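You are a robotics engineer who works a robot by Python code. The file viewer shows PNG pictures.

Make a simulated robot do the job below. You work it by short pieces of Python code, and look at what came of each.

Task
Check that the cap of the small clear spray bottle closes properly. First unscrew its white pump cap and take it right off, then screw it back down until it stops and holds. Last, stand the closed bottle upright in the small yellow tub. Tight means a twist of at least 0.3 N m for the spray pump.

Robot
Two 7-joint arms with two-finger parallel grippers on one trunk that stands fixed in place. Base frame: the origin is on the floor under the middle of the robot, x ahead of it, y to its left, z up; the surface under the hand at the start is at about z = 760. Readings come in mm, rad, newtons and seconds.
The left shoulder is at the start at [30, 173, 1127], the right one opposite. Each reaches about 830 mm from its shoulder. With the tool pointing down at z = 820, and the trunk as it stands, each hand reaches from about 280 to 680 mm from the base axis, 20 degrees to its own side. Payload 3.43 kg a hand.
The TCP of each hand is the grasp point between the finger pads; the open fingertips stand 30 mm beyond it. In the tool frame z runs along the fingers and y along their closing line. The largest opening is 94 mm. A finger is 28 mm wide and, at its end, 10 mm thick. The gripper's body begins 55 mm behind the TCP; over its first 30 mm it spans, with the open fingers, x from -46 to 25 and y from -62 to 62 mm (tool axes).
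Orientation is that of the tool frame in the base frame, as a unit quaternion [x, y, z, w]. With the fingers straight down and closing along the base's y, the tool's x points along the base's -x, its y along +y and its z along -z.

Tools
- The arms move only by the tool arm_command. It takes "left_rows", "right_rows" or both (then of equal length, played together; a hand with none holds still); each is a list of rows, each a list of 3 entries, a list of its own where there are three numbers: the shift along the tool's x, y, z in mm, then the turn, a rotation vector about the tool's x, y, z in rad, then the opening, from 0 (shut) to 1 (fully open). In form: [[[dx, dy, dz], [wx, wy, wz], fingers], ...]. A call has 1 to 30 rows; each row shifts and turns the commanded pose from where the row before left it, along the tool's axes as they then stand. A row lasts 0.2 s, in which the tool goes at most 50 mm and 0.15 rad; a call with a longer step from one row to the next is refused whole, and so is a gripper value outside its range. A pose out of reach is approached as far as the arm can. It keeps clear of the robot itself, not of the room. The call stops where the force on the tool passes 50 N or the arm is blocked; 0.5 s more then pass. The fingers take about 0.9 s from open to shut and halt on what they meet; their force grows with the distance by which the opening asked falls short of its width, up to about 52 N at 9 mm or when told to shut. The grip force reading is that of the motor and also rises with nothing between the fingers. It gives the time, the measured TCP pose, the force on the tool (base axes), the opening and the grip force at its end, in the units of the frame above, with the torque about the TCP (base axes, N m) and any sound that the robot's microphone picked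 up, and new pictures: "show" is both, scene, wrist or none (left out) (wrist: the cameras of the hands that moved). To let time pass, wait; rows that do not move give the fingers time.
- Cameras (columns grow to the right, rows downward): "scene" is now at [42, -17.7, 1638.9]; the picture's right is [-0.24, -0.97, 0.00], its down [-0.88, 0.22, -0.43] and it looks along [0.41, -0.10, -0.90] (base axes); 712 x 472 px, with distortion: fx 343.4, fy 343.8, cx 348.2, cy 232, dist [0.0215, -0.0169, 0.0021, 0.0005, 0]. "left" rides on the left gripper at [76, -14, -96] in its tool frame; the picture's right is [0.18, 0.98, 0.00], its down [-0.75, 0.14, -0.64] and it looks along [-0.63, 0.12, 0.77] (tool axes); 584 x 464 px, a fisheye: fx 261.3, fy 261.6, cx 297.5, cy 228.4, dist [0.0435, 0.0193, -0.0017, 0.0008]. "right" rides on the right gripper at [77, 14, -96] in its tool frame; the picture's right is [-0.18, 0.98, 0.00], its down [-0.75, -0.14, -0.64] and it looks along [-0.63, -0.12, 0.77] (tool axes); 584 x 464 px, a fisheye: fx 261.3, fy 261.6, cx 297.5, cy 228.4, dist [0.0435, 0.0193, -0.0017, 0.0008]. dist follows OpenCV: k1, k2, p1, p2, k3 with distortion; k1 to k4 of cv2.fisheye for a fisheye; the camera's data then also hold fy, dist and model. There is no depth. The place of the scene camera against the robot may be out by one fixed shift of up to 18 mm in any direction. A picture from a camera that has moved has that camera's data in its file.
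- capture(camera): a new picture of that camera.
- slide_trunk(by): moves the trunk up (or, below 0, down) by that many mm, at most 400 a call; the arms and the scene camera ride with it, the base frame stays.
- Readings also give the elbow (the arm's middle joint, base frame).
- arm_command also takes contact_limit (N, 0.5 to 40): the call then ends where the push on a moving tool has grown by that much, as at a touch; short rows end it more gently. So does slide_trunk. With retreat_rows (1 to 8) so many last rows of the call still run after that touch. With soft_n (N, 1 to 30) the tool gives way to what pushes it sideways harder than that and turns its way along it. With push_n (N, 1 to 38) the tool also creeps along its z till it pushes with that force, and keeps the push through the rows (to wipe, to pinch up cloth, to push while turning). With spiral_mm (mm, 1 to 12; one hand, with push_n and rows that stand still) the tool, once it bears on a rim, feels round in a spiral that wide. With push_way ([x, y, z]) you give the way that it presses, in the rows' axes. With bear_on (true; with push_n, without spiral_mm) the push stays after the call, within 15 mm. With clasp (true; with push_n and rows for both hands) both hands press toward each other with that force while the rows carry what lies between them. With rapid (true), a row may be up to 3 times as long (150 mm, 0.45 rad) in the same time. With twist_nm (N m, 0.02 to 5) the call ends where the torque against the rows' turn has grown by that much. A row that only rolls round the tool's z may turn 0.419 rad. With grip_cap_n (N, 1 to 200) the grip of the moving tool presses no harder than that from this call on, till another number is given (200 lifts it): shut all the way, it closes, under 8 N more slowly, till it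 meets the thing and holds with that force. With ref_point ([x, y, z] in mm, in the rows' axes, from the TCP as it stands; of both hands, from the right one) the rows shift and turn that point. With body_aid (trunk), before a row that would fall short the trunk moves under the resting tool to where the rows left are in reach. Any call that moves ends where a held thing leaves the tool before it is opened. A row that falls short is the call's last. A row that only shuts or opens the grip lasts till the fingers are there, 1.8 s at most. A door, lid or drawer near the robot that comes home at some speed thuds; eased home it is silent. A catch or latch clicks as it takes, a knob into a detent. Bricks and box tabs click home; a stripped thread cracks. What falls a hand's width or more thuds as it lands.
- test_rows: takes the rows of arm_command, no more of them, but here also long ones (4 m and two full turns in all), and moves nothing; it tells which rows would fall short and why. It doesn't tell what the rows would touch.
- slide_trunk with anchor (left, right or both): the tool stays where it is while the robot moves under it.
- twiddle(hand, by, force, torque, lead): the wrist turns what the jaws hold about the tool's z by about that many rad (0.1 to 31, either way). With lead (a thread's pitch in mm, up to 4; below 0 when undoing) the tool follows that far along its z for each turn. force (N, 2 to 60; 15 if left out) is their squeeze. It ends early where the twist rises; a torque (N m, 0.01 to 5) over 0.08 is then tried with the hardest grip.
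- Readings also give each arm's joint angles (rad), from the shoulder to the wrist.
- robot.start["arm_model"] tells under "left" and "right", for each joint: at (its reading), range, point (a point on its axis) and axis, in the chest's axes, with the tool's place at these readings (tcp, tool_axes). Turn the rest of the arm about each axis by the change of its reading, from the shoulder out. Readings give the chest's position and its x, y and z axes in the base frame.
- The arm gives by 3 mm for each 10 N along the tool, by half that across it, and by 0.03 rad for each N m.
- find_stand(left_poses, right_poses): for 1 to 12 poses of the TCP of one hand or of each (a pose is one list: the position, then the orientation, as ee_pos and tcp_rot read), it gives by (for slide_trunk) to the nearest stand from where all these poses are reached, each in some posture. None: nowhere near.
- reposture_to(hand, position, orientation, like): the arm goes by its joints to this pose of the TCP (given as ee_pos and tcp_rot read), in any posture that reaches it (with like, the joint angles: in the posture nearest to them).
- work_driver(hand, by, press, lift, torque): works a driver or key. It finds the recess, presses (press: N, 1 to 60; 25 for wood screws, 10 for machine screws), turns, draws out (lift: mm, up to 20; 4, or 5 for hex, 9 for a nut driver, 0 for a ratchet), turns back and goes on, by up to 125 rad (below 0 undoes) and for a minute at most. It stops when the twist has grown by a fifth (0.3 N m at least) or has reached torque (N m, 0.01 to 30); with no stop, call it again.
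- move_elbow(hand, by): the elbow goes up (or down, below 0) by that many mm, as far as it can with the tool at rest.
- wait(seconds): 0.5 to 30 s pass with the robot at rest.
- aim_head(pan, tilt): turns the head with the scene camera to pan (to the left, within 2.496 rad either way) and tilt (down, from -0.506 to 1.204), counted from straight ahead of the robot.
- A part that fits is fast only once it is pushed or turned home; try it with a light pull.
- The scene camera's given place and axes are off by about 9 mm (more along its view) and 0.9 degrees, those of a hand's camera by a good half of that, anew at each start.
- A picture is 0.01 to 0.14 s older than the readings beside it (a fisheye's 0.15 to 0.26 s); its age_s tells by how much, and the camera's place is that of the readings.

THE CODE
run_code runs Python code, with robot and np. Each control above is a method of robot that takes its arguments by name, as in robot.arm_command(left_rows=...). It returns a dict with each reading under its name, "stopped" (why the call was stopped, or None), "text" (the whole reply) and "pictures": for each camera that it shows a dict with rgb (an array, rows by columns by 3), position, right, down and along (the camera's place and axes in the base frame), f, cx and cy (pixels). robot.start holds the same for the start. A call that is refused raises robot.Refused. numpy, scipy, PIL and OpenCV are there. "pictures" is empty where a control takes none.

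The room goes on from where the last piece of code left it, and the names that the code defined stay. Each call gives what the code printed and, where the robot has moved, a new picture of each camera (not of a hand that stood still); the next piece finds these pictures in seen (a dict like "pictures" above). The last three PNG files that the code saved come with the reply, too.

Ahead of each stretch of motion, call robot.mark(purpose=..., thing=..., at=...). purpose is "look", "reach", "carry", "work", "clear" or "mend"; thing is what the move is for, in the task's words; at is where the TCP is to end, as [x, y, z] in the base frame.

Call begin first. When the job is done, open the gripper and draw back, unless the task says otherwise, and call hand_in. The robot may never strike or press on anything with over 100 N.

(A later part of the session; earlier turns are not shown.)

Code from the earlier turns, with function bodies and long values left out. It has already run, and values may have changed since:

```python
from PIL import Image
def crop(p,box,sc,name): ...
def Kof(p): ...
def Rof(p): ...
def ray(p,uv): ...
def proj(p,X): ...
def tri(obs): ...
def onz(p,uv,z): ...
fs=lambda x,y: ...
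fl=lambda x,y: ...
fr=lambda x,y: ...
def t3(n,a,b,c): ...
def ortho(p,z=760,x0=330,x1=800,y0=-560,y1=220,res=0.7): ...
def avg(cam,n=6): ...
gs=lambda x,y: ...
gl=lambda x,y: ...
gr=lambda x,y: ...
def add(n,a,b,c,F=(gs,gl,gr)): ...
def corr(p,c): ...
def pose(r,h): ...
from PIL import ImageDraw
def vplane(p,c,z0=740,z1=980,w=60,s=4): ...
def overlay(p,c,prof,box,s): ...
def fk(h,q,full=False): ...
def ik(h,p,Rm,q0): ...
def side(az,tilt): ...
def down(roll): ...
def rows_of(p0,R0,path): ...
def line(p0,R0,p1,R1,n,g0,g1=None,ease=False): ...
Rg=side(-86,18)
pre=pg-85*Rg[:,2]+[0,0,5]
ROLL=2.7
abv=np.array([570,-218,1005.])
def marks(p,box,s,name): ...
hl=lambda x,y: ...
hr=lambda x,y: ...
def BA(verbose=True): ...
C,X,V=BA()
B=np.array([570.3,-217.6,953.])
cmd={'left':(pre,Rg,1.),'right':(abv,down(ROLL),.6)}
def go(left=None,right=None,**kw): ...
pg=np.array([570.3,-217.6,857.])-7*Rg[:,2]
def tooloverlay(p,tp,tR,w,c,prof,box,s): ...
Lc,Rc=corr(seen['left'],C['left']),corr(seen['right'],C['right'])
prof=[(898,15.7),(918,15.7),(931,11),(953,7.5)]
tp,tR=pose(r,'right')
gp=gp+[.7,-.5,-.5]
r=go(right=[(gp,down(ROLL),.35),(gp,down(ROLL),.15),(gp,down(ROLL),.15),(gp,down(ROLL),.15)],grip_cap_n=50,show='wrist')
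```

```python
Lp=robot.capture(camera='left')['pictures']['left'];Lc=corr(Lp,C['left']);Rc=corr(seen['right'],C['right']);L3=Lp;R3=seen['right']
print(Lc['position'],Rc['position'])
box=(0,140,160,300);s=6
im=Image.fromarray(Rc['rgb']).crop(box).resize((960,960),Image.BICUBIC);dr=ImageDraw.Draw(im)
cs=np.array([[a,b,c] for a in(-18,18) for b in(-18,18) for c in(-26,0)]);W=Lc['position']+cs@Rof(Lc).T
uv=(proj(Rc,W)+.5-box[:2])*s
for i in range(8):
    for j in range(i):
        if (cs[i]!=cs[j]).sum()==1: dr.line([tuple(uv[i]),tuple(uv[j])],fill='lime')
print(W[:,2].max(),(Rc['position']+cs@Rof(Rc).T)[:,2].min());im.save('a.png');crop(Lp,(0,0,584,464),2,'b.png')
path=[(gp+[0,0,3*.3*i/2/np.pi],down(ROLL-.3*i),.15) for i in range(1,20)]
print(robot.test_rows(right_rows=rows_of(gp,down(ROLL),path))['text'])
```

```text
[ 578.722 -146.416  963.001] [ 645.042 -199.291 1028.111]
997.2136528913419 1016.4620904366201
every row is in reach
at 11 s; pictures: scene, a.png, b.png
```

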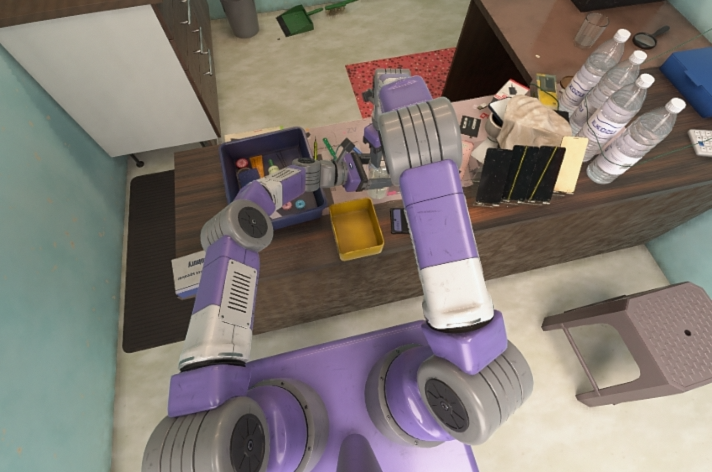

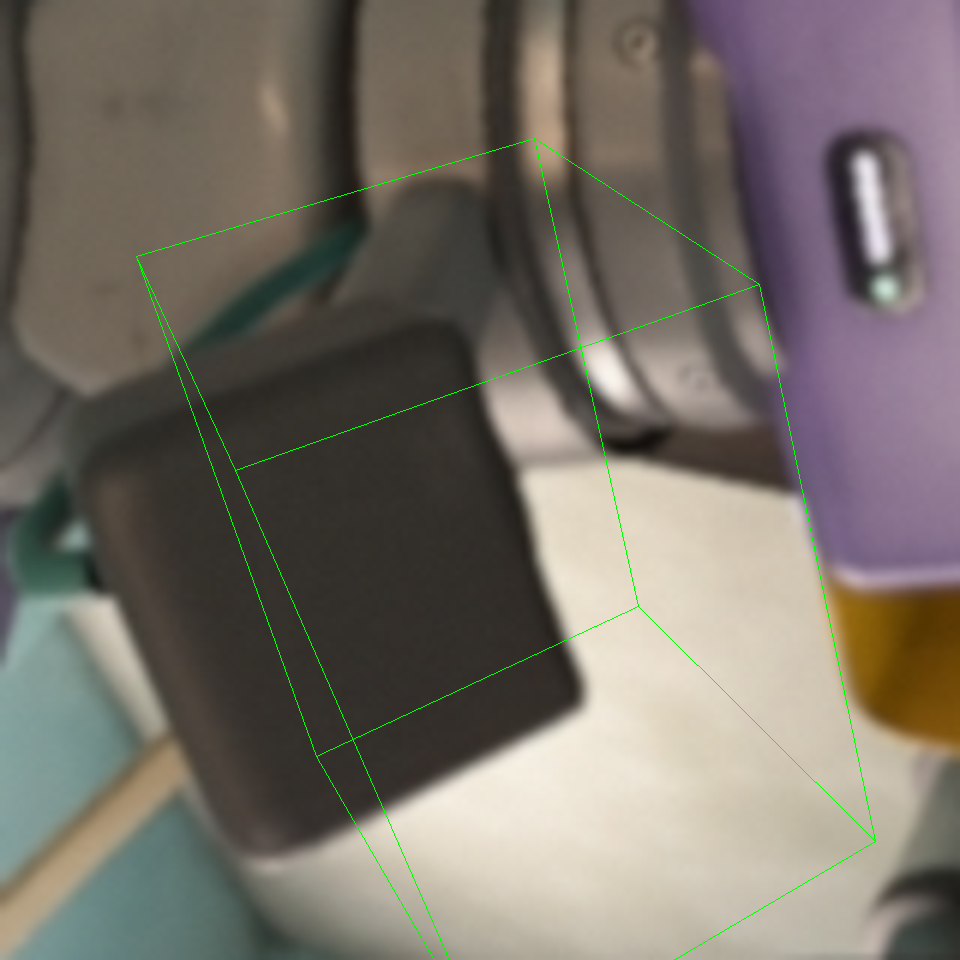

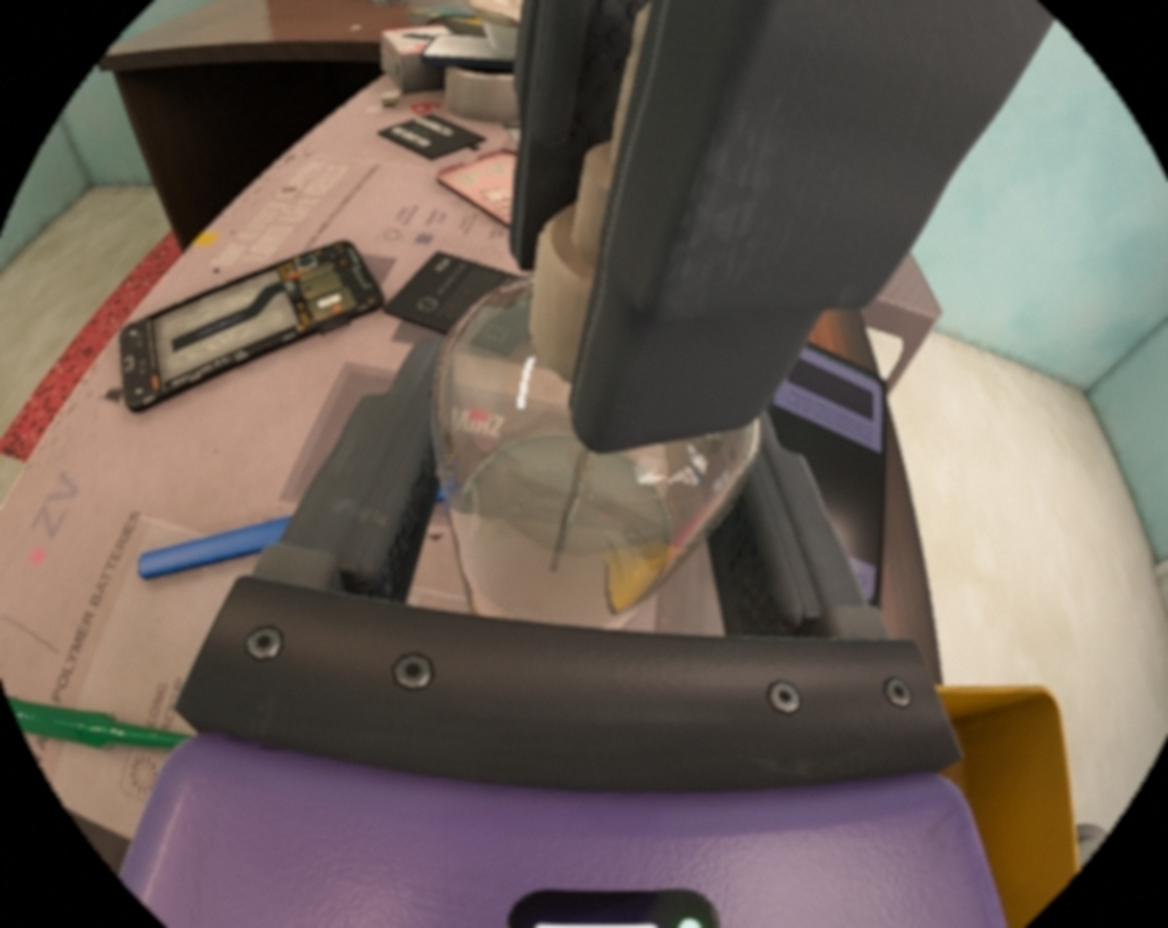

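```python
def screw(p,roll,steps,g,lead=3.):
    out=[];a=0
    for s in steps: a+=s;out.append((p+[0,0,-lead*a/2/np.pi],down(roll+a),g))
    return out,roll+a
path,roll=screw(gp,ROLL,[-.1,-.15,-.25]+[-.35]*13+[-.25],.15)
robot.mark(purpose='work',thing='white pump cap (unscrew)',at=path[-1][0].tolist())
r=go(right=path+[path[-1]]*2,twist_nm=1.5,show='wrist');r4=r
L4=robot.capture(camera='left')['pictures']['left'];crop(L4,(0,0,584,464),2,'b.png')
```

```text
STOPPED None
clock: 14.9
left_ee_pos: [571.4, -210.4, 860.2]
left_tcp_rot: [0.591, -0.553, 0.429, 0.401]
left_force: [0.2, -0.2, 0.0]
left_mean force: [1.06, -0.37, -0.47]
left_moment: [-0.02, -0.04, -0.01]
left_grip_width: 70.3
left_grip_force: 29.9
left_joint angles: [-0.058, 1.651, 0.351, 0.815, 0.855, 0.768, 0.974]
left_elbow: [347.7, 123.4, 1082.2]
right_ee_pos: [572.1, -218.3, 934.8]
right_tcp_rot: [0.964, -0.267, 0.0, 0.0]
right_force: [-0.8, 0.3, 2.7]
right_mean force: [-0.73, 0.14, 1.12]
right_moment: [0.03, 0.03, -0.02]
right_grip_width: 29.5
right_grip_force: 51.8
right_joint angles: [0.293, 0.958, 0.405, 1.253, -0.78, 1.098, -2.239]
right_elbow: [305.4, -292.7, 1252.3]
right joints allow a turn about the tool's z of: [6.109, -0.873]
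chest position: [-0.8, 0.3, 1126.9]
at 15 s; pictures: scene, right, b.png
```

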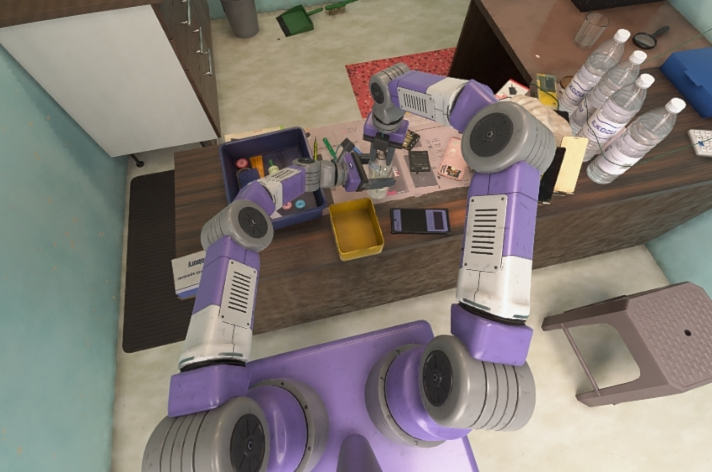

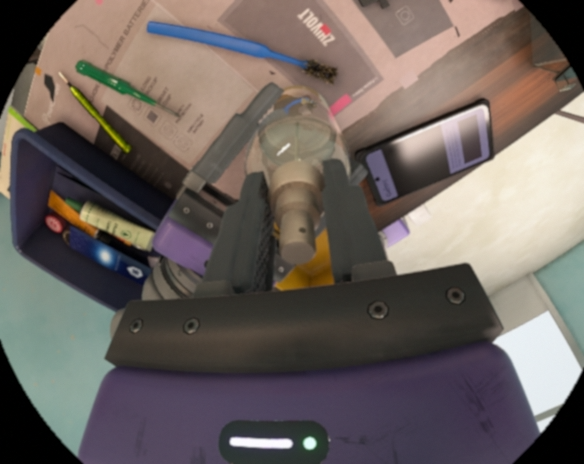

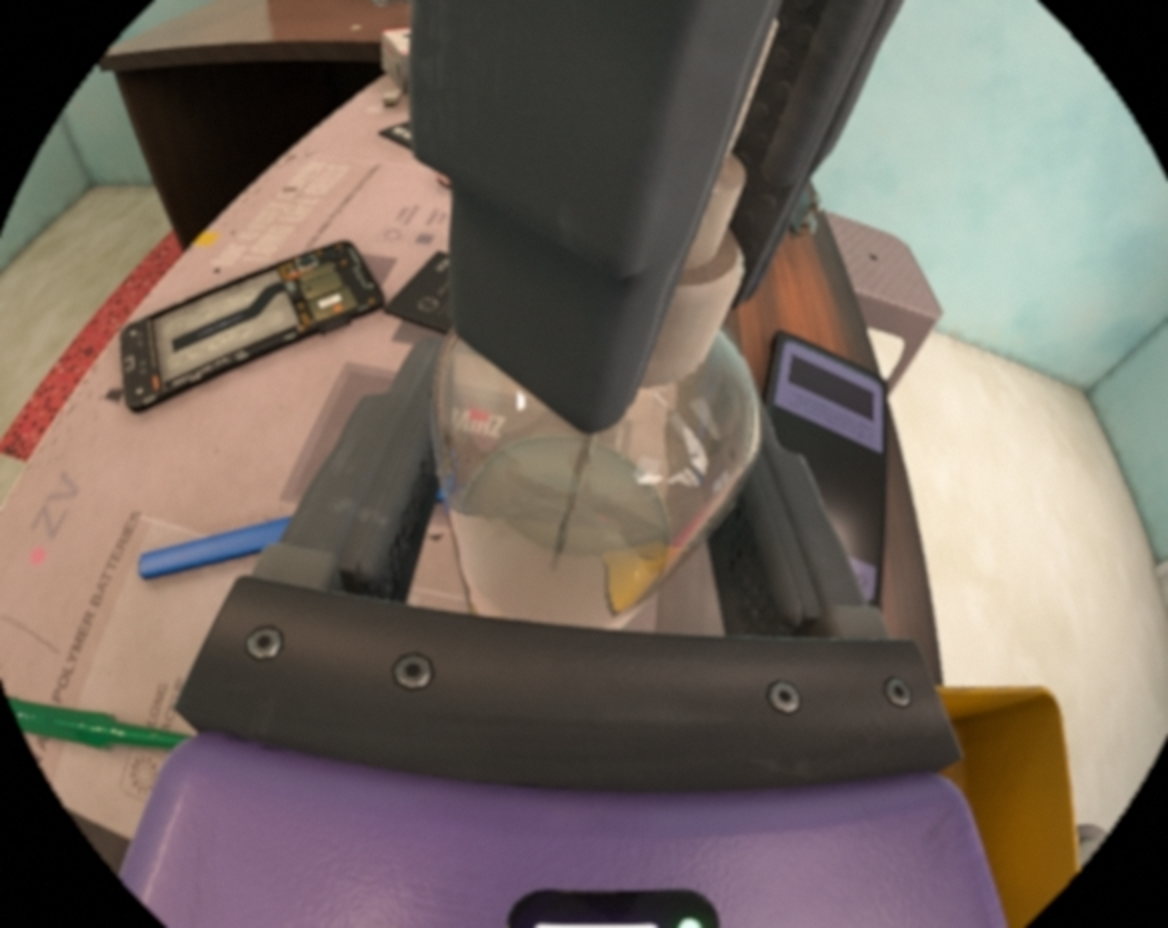

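```python
path,roll=screw(cmd['right'][0],roll,[-.3,-.3],.15)
pthr=path[-1][0].copy();path+=line(pthr,down(roll),pthr+[0,0,3.5],down(roll),2,.15)
robot.mark(purpose='work',thing='white pump cap (unscrew, light pull)',at=path[-1][0].tolist())
r=go(right=path+[path[-1]]*3,show='wrist');r5=r
L5=robot.capture(camera='left')['pictures']['left'];crop(L5,(0,0,584,464),2,'b.png')
```

```text
STOPPED None
clock: 16.4
left_ee_pos: [570.4, -212.3, 859.6]
left_tcp_rot: [0.592, -0.551, 0.431, 0.401]
left_force: [-2.1, -1.3, 2.7]
left_mean force: [-0.92, 0.08, 2.57]
left_moment: [0.01, -0.02, 0.0]
left_grip_width: 70.3
left_grip_force: 30.6
left_joint angles: [-0.059, 1.649, 0.351, 0.819, 0.855, 0.768, 0.974]
left_elbow: [347.6, 123.4, 1082.2]
right_ee_pos: [572.1, -217.6, 936.4]
right_tcp_rot: [1.0, 0.028, 0.0, -0.001]
right_force: [0.7, -0.3, -4.4]
right_mean force: [1.02, 0.18, -4.95]
right_moment: [0.03, -0.04, -0.01]
right_grip_width: 29.5
right_grip_force: 52.1
right_joint angles: [0.36, 0.983, 0.531, 1.255, -0.885, 1.147, -2.787]
right_elbow: [304.3, -304.5, 1246.2]
right joints allow a turn about the tool's z of: [6.283, -0.175]
chest position: [-0.6, 0.1, 1127.2]
at 16 s; pictures: scene, right, b.png
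```

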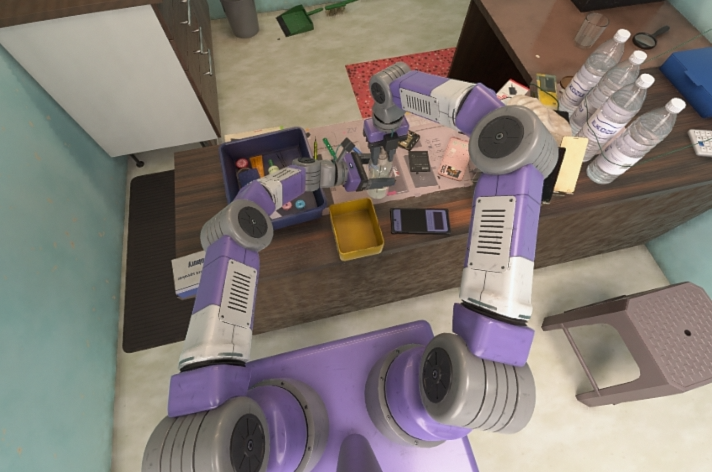

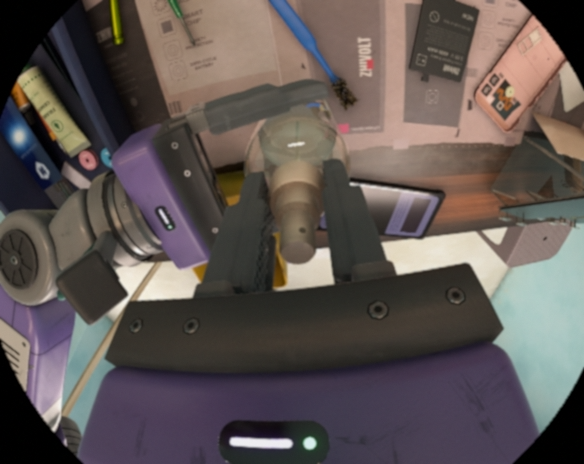

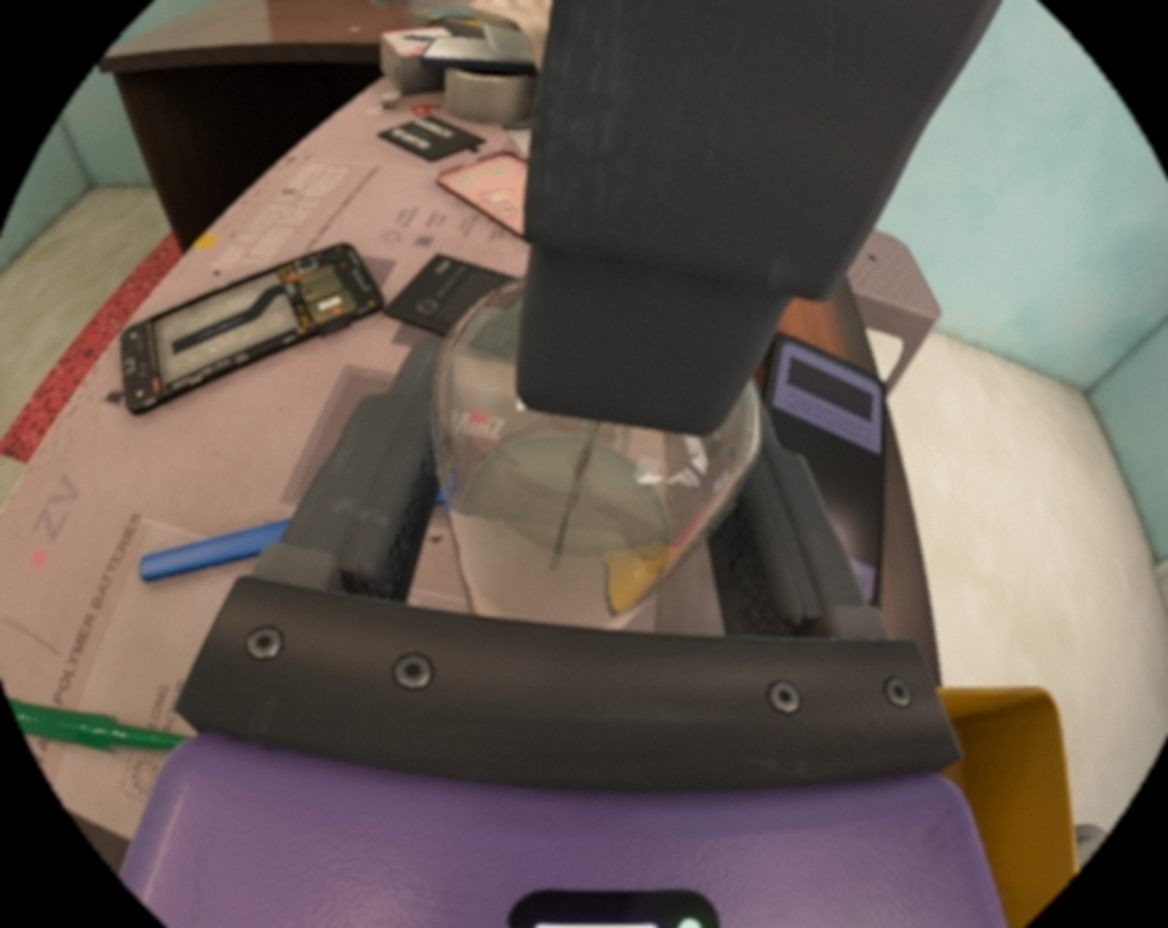

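```python
p=pthr+[0,0,.3]
robot.mark(purpose='work',thing='white pump cap (regrip and unscrew)',at=p.tolist())
path=[(p,down(roll),.15),(p,down(roll),.47)]
pa,roll=screw(p,roll,[6.1/15]*15,.47,lead=0);path+=pa
path+=[(p,down(roll),.47),(p,down(roll),.15),(p,down(roll),.15)]
r=go(right=path,show='wrist');r6=r
if not r['stopped'] and 27<r['right_grip_width']<32:
    path,roll=screw(p+[0,0,2],roll,[-.2]+[-.35]*12,.15,lead=3.3)
    r=go(right=path+[path[-1]]*3,twist_nm=1.0,show='wrist');r7=r
    L7=robot.capture(camera='left')['pictures']['left'];crop(L7,(0,0,584,464),2,'b.png')
print(roll,cmd['right'][0])
```

```text
STOPPED None
clock: 21.4
left_ee_pos: [571.1, -212.0, 858.3]
left_tcp_rot: [0.592, -0.552, 0.429, 0.401]
left_force: [0.9, -0.9, -1.2]
left_mean force: [0.33, -0.66, -0.08]
left_moment: [0.05, -0.02, -0.01]
left_grip_width: 70.3
left_grip_force: 31.0
left_joint angles: [-0.059, 1.651, 0.351, 0.817, 0.855, 0.768, 0.976]
left_elbow: [347.9, 123.7, 1084.0]
right_ee_pos: [572.3, -217.1, 935.6]
right_tcp_rot: [0.993, 0.122, -0.001, -0.002]
right_force: [-0.7, 1.6, 0.1]
right_mean force: [-0.11, 0.41, 0.05]
right_moment: [0.04, 0.01, 0.02]
right_grip_width: 29.5
right_grip_force: 52.6
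right_joint angles: [-0.319, 1.047, -0.735, 1.255, 0.335, 0.969, 2.615]
right_elbow: [315.6, -154.5, 1280.9]
right joints allow a turn about the tool's z of: [0.698, -6.283]
chest position: [-0.7, 0.2, 1126.8]
Traceback (most recent call last):
  File "code19", line 10, in <module>
    r=go(right=path+[path[-1]]*3,twist_nm=1.0,show='wrist');r7=r
  File "code13", line 8, in go
    r=robot.arm_command(**a,**kw)
Refused: row 1 steps farther than a row can; nothing moved
at 21 s; pictures: scene, right
```

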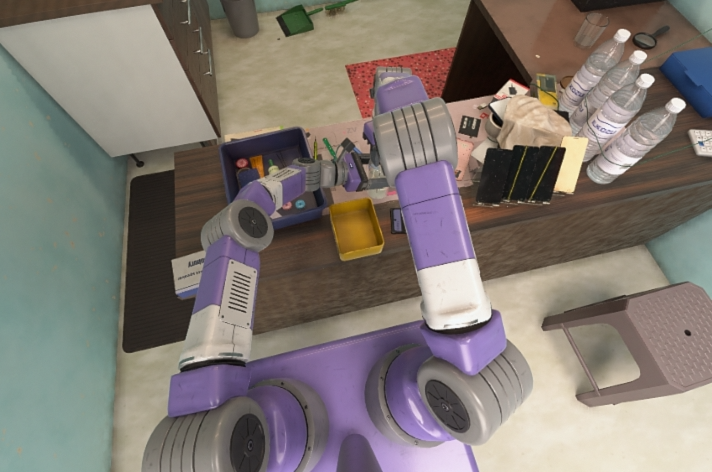

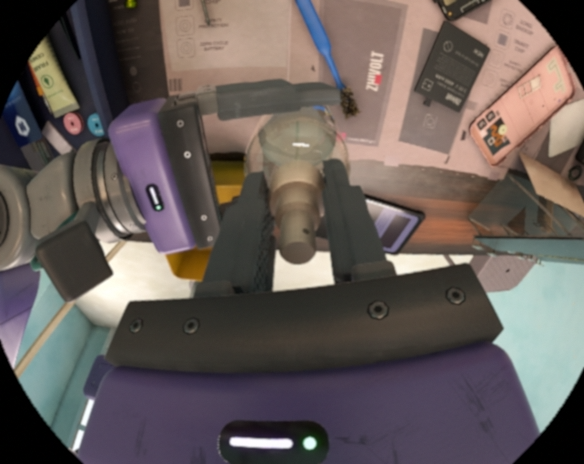

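```python
roll=2.9;p2=cmd['right'][0].copy()
path,nroll=screw(p2+[0,0,2],roll,[-.1,-.25]+[-.35]*11+[-.2],.15,lead=3.3)
robot.mark(purpose='work',thing='white pump cap (unscrew)',at=path[-1][0].tolist())
r=go(right=path+[path[-1]]*3,twist_nm=1.0,show='wrist');r7=r;roll=nroll
L7=robot.capture(camera='left')['pictures']['left'];crop(L7,(0,0,584,464),2,'b.png')
print(roll,cmd['right'][0])
```

```text
STOPPED None
clock: 24.9
left_ee_pos: [571.0, -211.6, 858.2]
left_tcp_rot: [0.591, -0.553, 0.429, 0.402]
left_force: [-0.2, 0.1, 0.0]
left_mean force: [-0.2, 0.5, 0.01]
left_moment: [0.04, -0.06, -0.02]
left_grip_width: 70.3
left_grip_force: 29.9
left_joint angles: [-0.058, 1.649, 0.351, 0.819, 0.855, 0.768, 0.974]
left_elbow: [346.9, 122.2, 1083.7]
right_ee_pos: [572.0, -218.8, 937.9]
right_tcp_rot: [-0.68, 0.733, 0.001, -0.001]
right_force: [0.2, 0.4, -0.6]
right_mean force: [0.28, -0.13, 0.04]
right_moment: [-0.01, -0.01, -0.02]
right_grip_width: 29.5
right_grip_force: 52.7
right_joint angles: [0.199, 0.927, 0.234, 1.25, -0.627, 1.054, -1.215]
right_elbow: [305.9, -276.2, 1267.0]
right joints allow a turn about the tool's z of: [5.061, -1.92]
chest position: [-0.7, 0.3, 1126.6]
-1.5000000000000004 [ 571.    -218.1    938.928]
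at 25 s; pictures: scene, right, b.png
```

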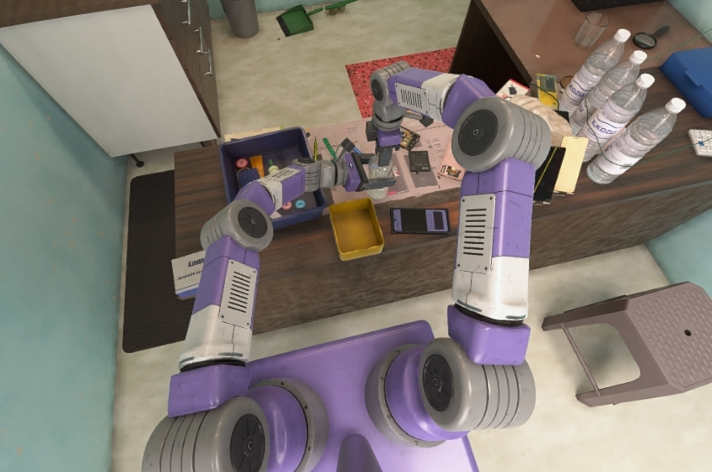

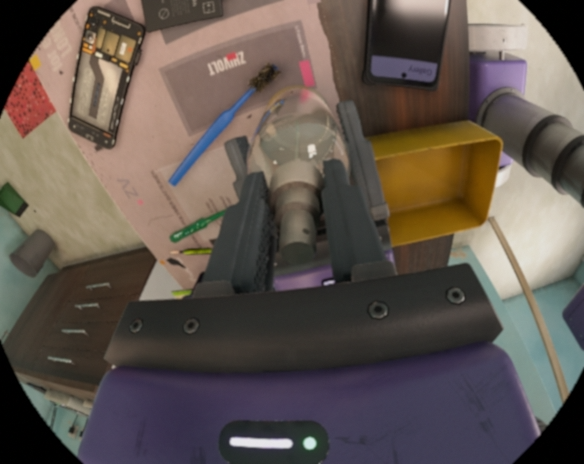

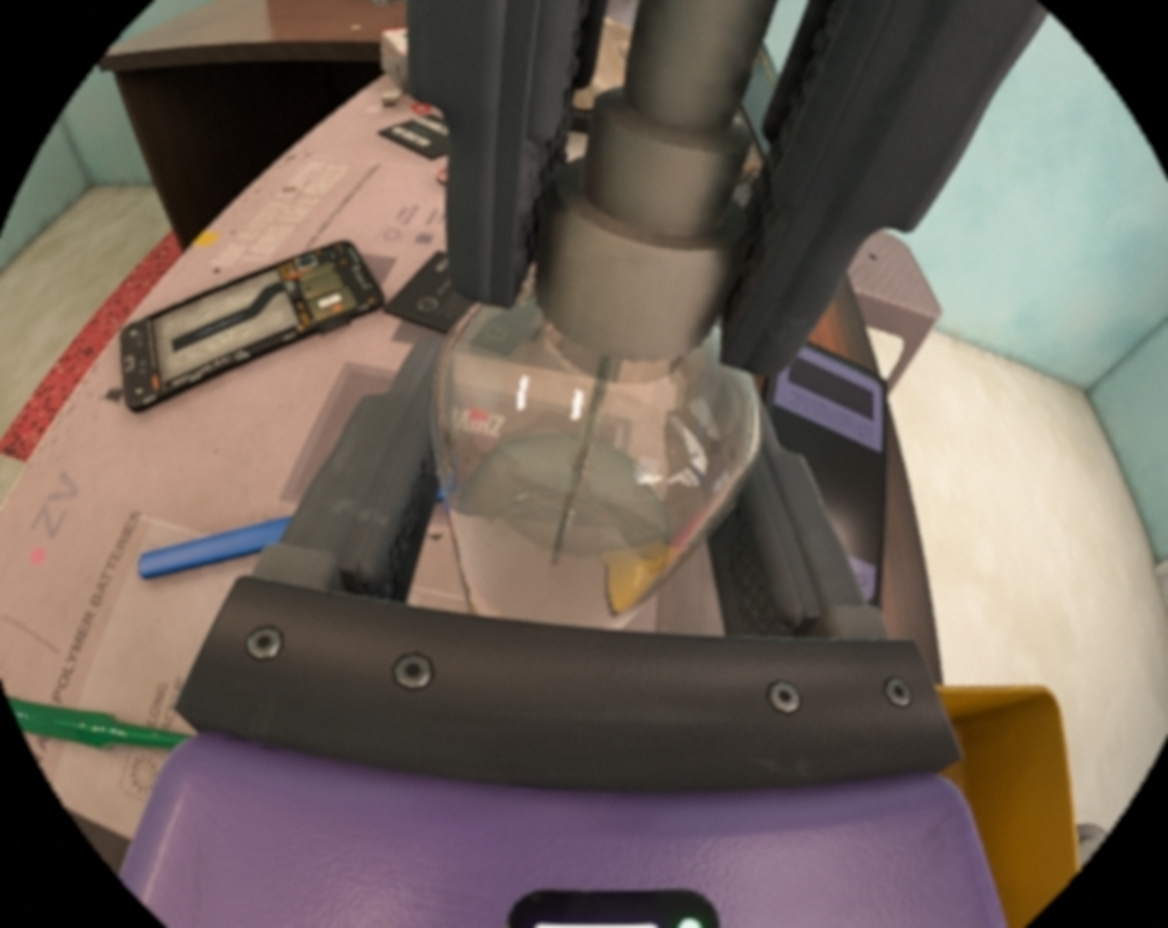

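```python
pfree=cmd['right'][0].copy();Rc_=down(roll);ptop=pfree+[0,0,165]
print(robot.test_rows(right_rows=rows_of(pfree,Rc_,line(pfree,Rc_,ptop,Rc_,8,.15)))['text'])
robot.mark(purpose='work',thing='white pump cap (take right off)',at=ptop.tolist())
r=go(right=line(pfree,Rc_,pfree+[0,0,14],Rc_,4,.15),contact_limit=6)
if not r['stopped'] and abs(r['right_force'][2])<3:
    r=go(right=line(cmd['right'][0],Rc_,ptop,Rc_,9,.15,ease=True),show='both')
r8=r
L8=robot.capture(camera='left')['pictures']['left'];crop(L8,(0,0,584,464),2,'b.png')
```

```text
every row is in reach
STOPPED None
clock: 26.2
left_ee_pos: [571.1, -211.6, 858.2]
left_tcp_rot: [0.592, -0.552, 0.429, 0.401]
left_force: [0.3, 1.1, -0.9]
left_moment: [-0.02, -0.03, 0.01]
left_grip_width: 70.3
left_grip_force: 30.3
left_joint angles: [-0.058, 1.649, 0.351, 0.819, 0.855, 0.768, 0.974]
left_elbow: [348.4, 124.7, 1084.4]
right_ee_pos: [571.4, -217.0, 953.3]
right_tcp_rot: [-0.68, 0.733, 0.001, -0.001]
right_force: [-0.1, 0.5, -0.6]
right_moment: [-0.05, -0.01, -0.02]
right_grip_width: 29.5
right_grip_force: 51.5
right_joint angles: [0.19, 0.902, 0.239, 1.251, -0.618, 1.079, -1.216]
right_elbow: [299.8, -273.5, 1275.9]
right joints allow a turn about the tool's z of: [5.061, -1.92]
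chest position: [-0.7, 0.2, 1126.6]
STOPPED None
clock: 28.4
left_ee_pos: [571.1, -211.6, 858.2]
left_tcp_rot: [0.592, -0.552, 0.43, 0.401]
left_force: [-0.2, 0.5, -0.1]
left_moment: [-0.01, -0.05, -0.01]
left_grip_width: 70.3
left_grip_force: 30.9
left_joint angles: [-0.058, 1.649, 0.351, 0.817, 0.855, 0.768, 0.974]
left_elbow: [348.4, 124.7, 1084.4]
right_ee_pos: [571.3, -219.1, 1105.3]
right_tcp_rot: [-0.68, 0.733, 0.001, -0.001]
right_force: [-0.1, -1.0, 0.0]
right_moment: [-0.02, 0.03, -0.01]
right_grip_width: 29.5
right_grip_force: 52.4
right_joint angles: [0.103, 0.756, 0.281, 1.035, -0.543, 1.438, -1.295]
right_elbow: [275.9, -260.1, 1321.2]
right joints allow a turn about the tool's z of: [4.887, -1.745]
chest position: [-0.7, 0.2, 1126.6]
at 28 s; pictures: scene, right, b.png
```

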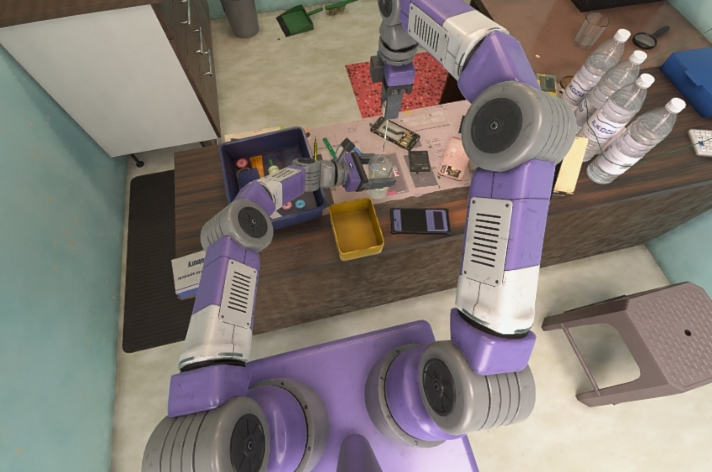

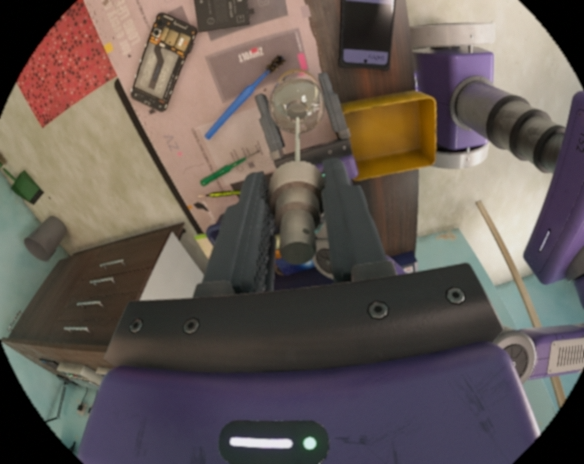

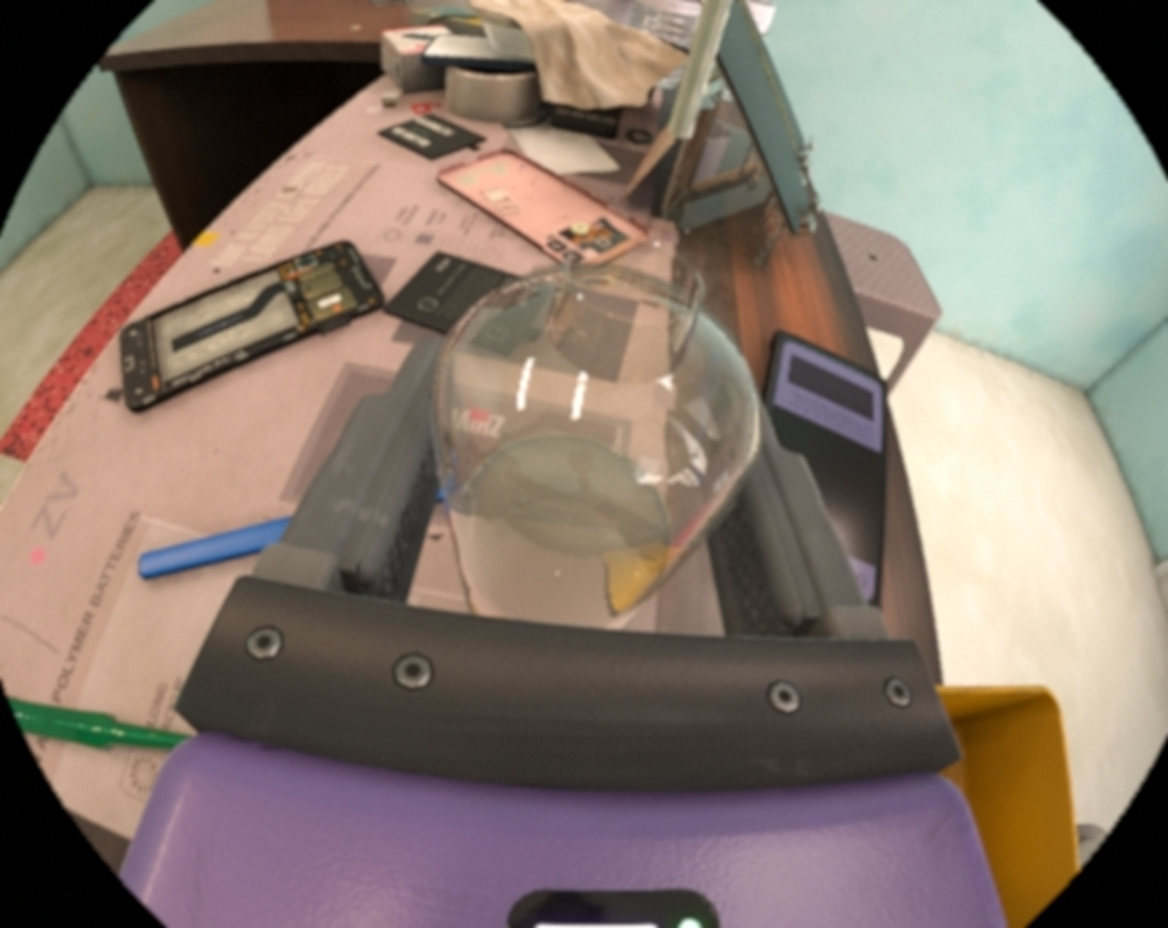

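```python
Lc=corr(L8,C['left']);Rc=corr(seen['right'],C['right']);Sc=corr(seen['scene'],C['scene'])
print(tri([(Lc,(680/2-.5,134/2-.5)),(Rc,(297.5,118))]),tri([(Lc,(680/2-.5,134/2-.5)),(Sc,(383,153))]))
Image.fromarray(np.hstack([vplane(q,[571.5,-218],z0=870,z1=960,w=35,s=8) for q in(corr(L7,C['left']),Lc)])).save('a.png')
crop(seen['right'],(250,60,350,180),8,'b.png')
```

```text
(array([ 570.312, -218.482,  935.795]), [0.0, 0.0]) (array([ 569.3  , -220.924,  934.143]), [1.0, 1.0])
at 28 s; pictures: a.png, b.png
```

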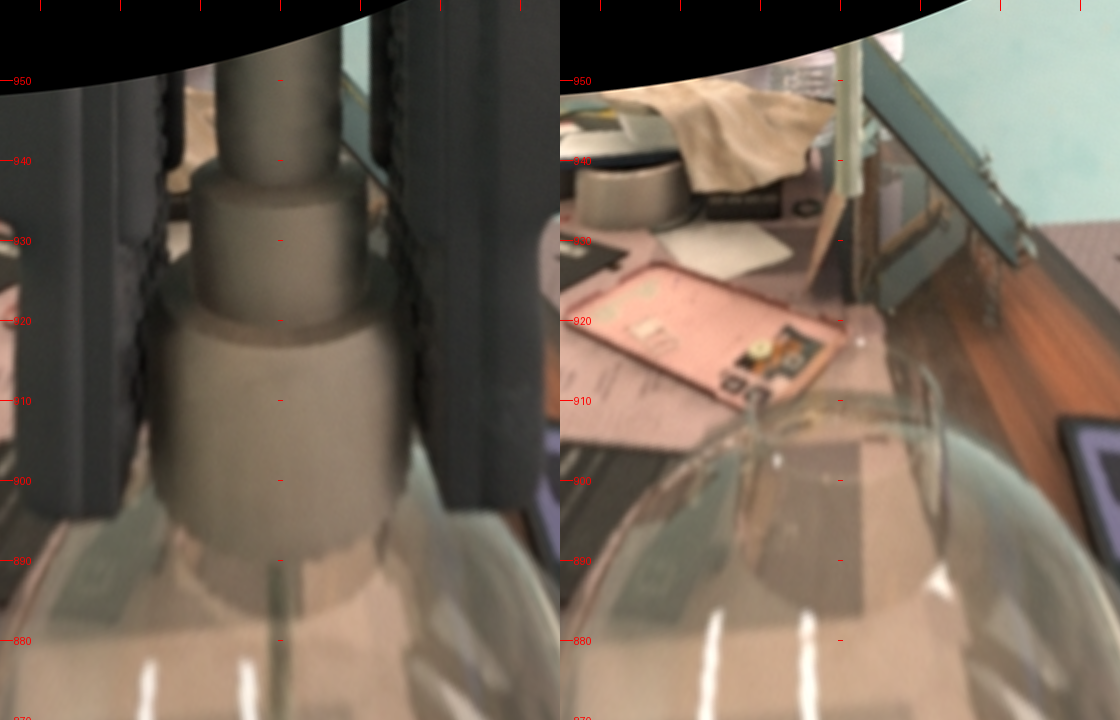

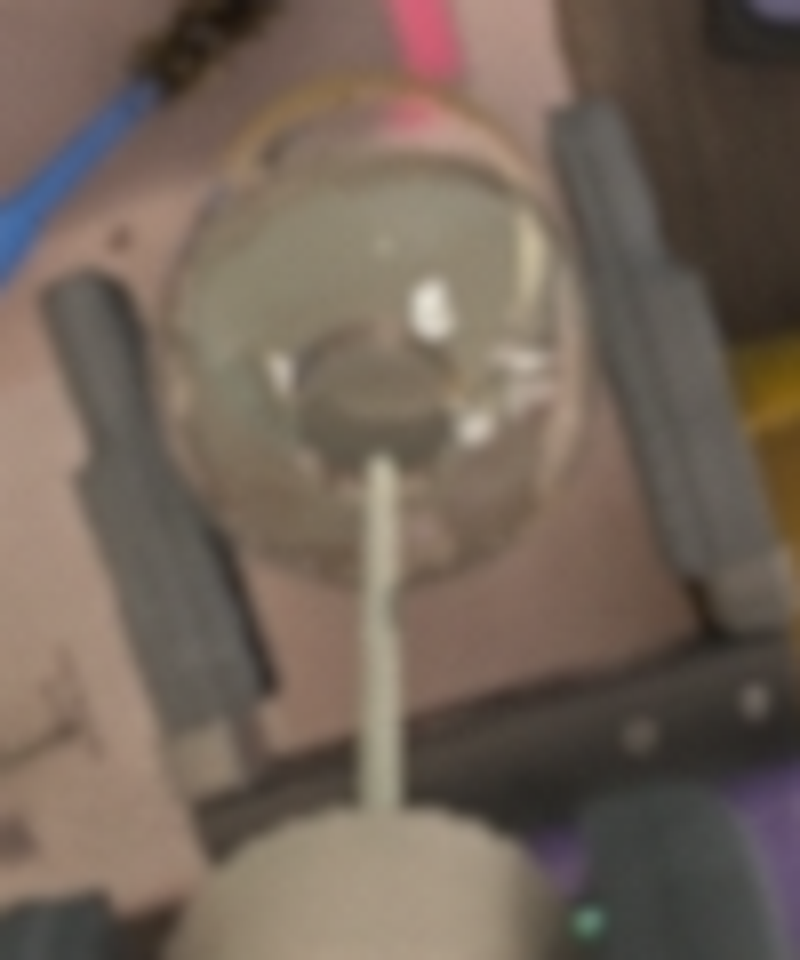

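```python
robot.mark(purpose='carry',thing='white pump cap (back onto the bottle neck)',at=(pfree-[0,0,3]).tolist())
r=go(right=line(ptop,Rc_,pfree+[0,0,12],Rc_,10,.15,ease=True))
if not r['stopped'] and np.linalg.norm(r['right_force'])<3:
    r=go(right=line(cmd['right'][0],Rc_,pfree-[0,0,4],Rc_,6,.15,ease=True)+[(pfree-[0,0,4],Rc_,.15)]*2,contact_limit=6,show='wrist')
r9=r
L9=robot.capture(camera='left')['pictures']['left']
def fixL(p):
    q=corr(L7,C['left']);q['rgb']=p['rgb'];return q
Image.fromarray(np.hstack([vplane(fixL(q),[571.5,-218],z0=870,z1=960,w=35,s=8) for q in(L7,L9)])).save('a.png')
```

```text
STOPPED None
clock: 30.7
left_ee_pos: [571.1, -211.6, 858.2]
left_tcp_rot: [0.591, -0.552, 0.43, 0.401]
left_force: [-0.5, -0.1, -0.3]
left_moment: [-0.01, -0.02, -0.03]
left_grip_width: 70.3
left_grip_force: 30.6
left_joint angles: [-0.058, 1.649, 0.351, 0.817, 0.855, 0.768, 0.974]
left_elbow: [348.4, 124.7, 1084.4]
right_ee_pos: [569.6, -219.2, 950.9]
right_tcp_rot: [-0.68, 0.734, -0.001, 0.001]
right_force: [0.2, -0.3, -0.2]
right_moment: [0.01, -0.01, -0.02]
right_grip_width: 29.5
right_grip_force: 52.1
right_joint angles: [0.183, 0.897, 0.216, 1.264, -0.606, 1.056, -1.22]
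right_elbow: [301.6, -275.0, 1276.2]
right joints allow a turn about the tool's z of: [5.061, -1.92]
chest position: [-0.7, 0.2, 1126.6]
STOPPED None
clock: 32.5
left_ee_pos: [571.0, -211.8, 858.2]
left_tcp_rot: [0.591, -0.553, 0.43, 0.4]
left_force: [-0.7, -1.1, 0.8]
left_mean force: [0.56, -0.18, 0.02]
left_moment: [0.02, -0.09, 0.02]
left_grip_width: 70.3
left_grip_force: 30.6
left_joint angles: [-0.059, 1.651, 0.351, 0.817, 0.855, 0.768, 0.972]
left_elbow: [350.0, 124.1, 1082.4]
right_ee_pos: [570.9, -218.0, 937.2]
right_tcp_rot: [-0.68, 0.734, 0.0, 0.0]
right_force: [-1.5, 1.2, 1.7]
right_mean force: [-0.13, 0.96, 2.58]
right_moment: [-0.02, 0.08, 0.02]
right_grip_width: 29.5
right_grip_force: 52.3
right_joint angles: [0.187, 0.923, 0.209, 1.26, -0.611, 1.035, -1.218]
right_elbow: [303.9, -272.5, 1270.8]
right joints allow a turn about the tool's z of: [5.061, -1.92]
chest position: [-0.8, 0.3, 1126.7]
at 33 s; pictures: scene, right, a.png
```

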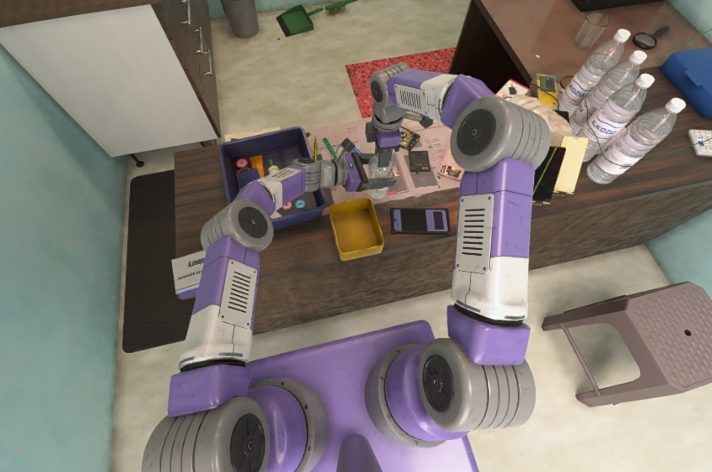

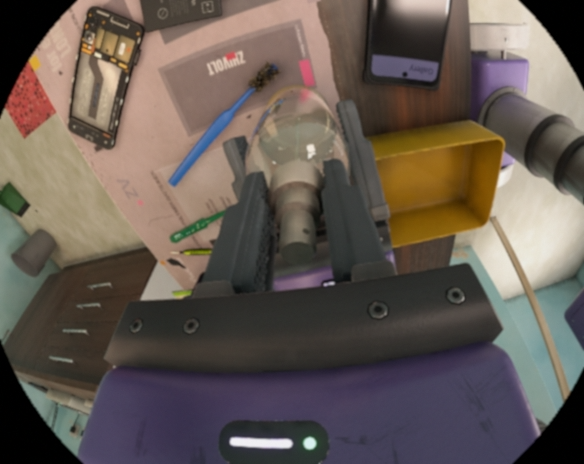

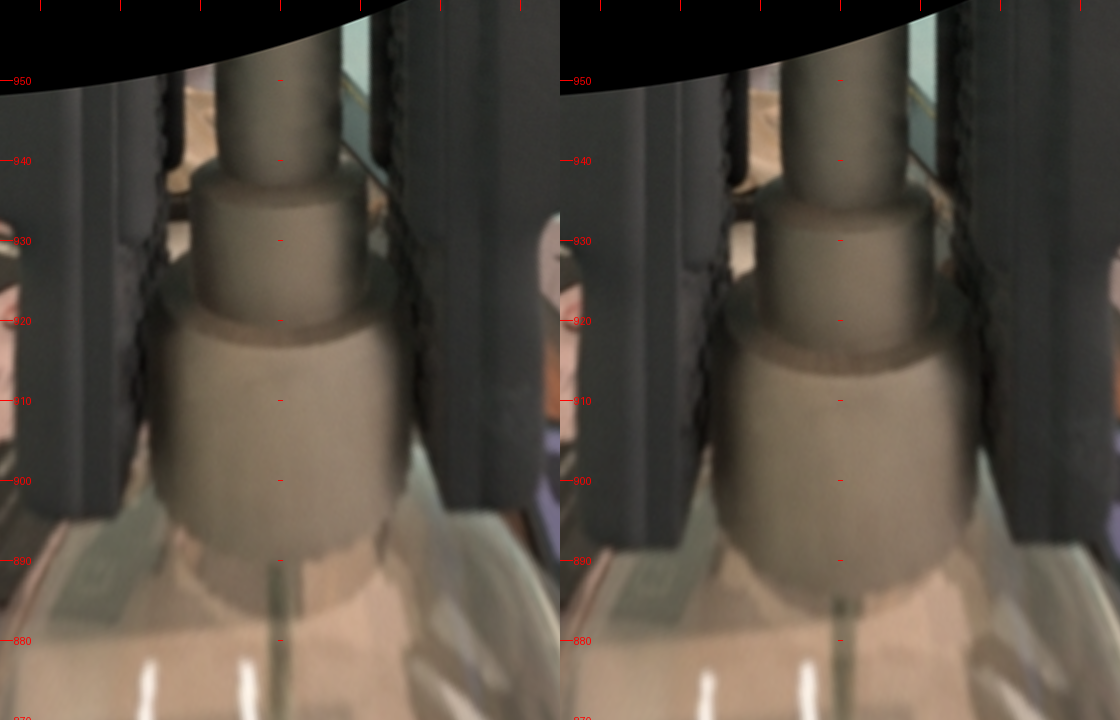

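```python
path,nroll=screw(cmd['right'][0]-[0,0,.4],roll,[.1,.2]+[.3]*14+[.1],.15,lead=3.2)
robot.mark(purpose='work',thing='white pump cap (screw down)',at=path[-1][0].tolist())
r=go(right=path+[path[-1]]*2,twist_nm=.4,show='wrist');r10=r
if not r['stopped']: roll=nroll
print(roll,cmd['right'][0])
L10=robot.capture(camera='left')['pictures']['left']
Image.fromarray(np.hstack([vplane(fixL(q),[571.5,-218],z0=860,z1=960,w=35,s=7) for q in(L3,L5,L10)])).save('a.png')
```

```text
STOPPED None
clock: 36.4
left_ee_pos: [571.0, -211.8, 858.1]
left_tcp_rot: [0.591, -0.552, 0.43, 0.401]
left_force: [1.8, -0.6, 0.7]
left_mean force: [1.07, -0.83, -0.23]
left_moment: [-0.02, -0.05, 0.02]
left_grip_width: 70.3
left_grip_force: 30.6
left_joint angles: [-0.059, 1.651, 0.351, 0.815, 0.855, 0.768, 0.974]
left_elbow: [341.6, 123.7, 1080.8]
right_ee_pos: [570.0, -217.6, 933.8]
right_tcp_rot: [1.0, 0.022, 0.001, -0.001]
right_force: [-1.4, 1.7, 4.8]
right_mean force: [-0.82, 1.68, 4.36]
right_moment: [0.19, -0.05, 0.04]
right_grip_width: 29.5
right_grip_force: 52.0
right_joint angles: [-0.34, 1.063, -0.778, 1.257, 0.382, 0.974, 2.789]
right_elbow: [313.5, -148.4, 1281.9]
right joints allow a turn about the tool's z of: [0.524, -6.283]
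chest position: [0.0, 0.2, 1126.5]
3.0999999999999983 [ 571.    -218.1    932.185]
at 36 s; pictures: scene, right, a.png
```

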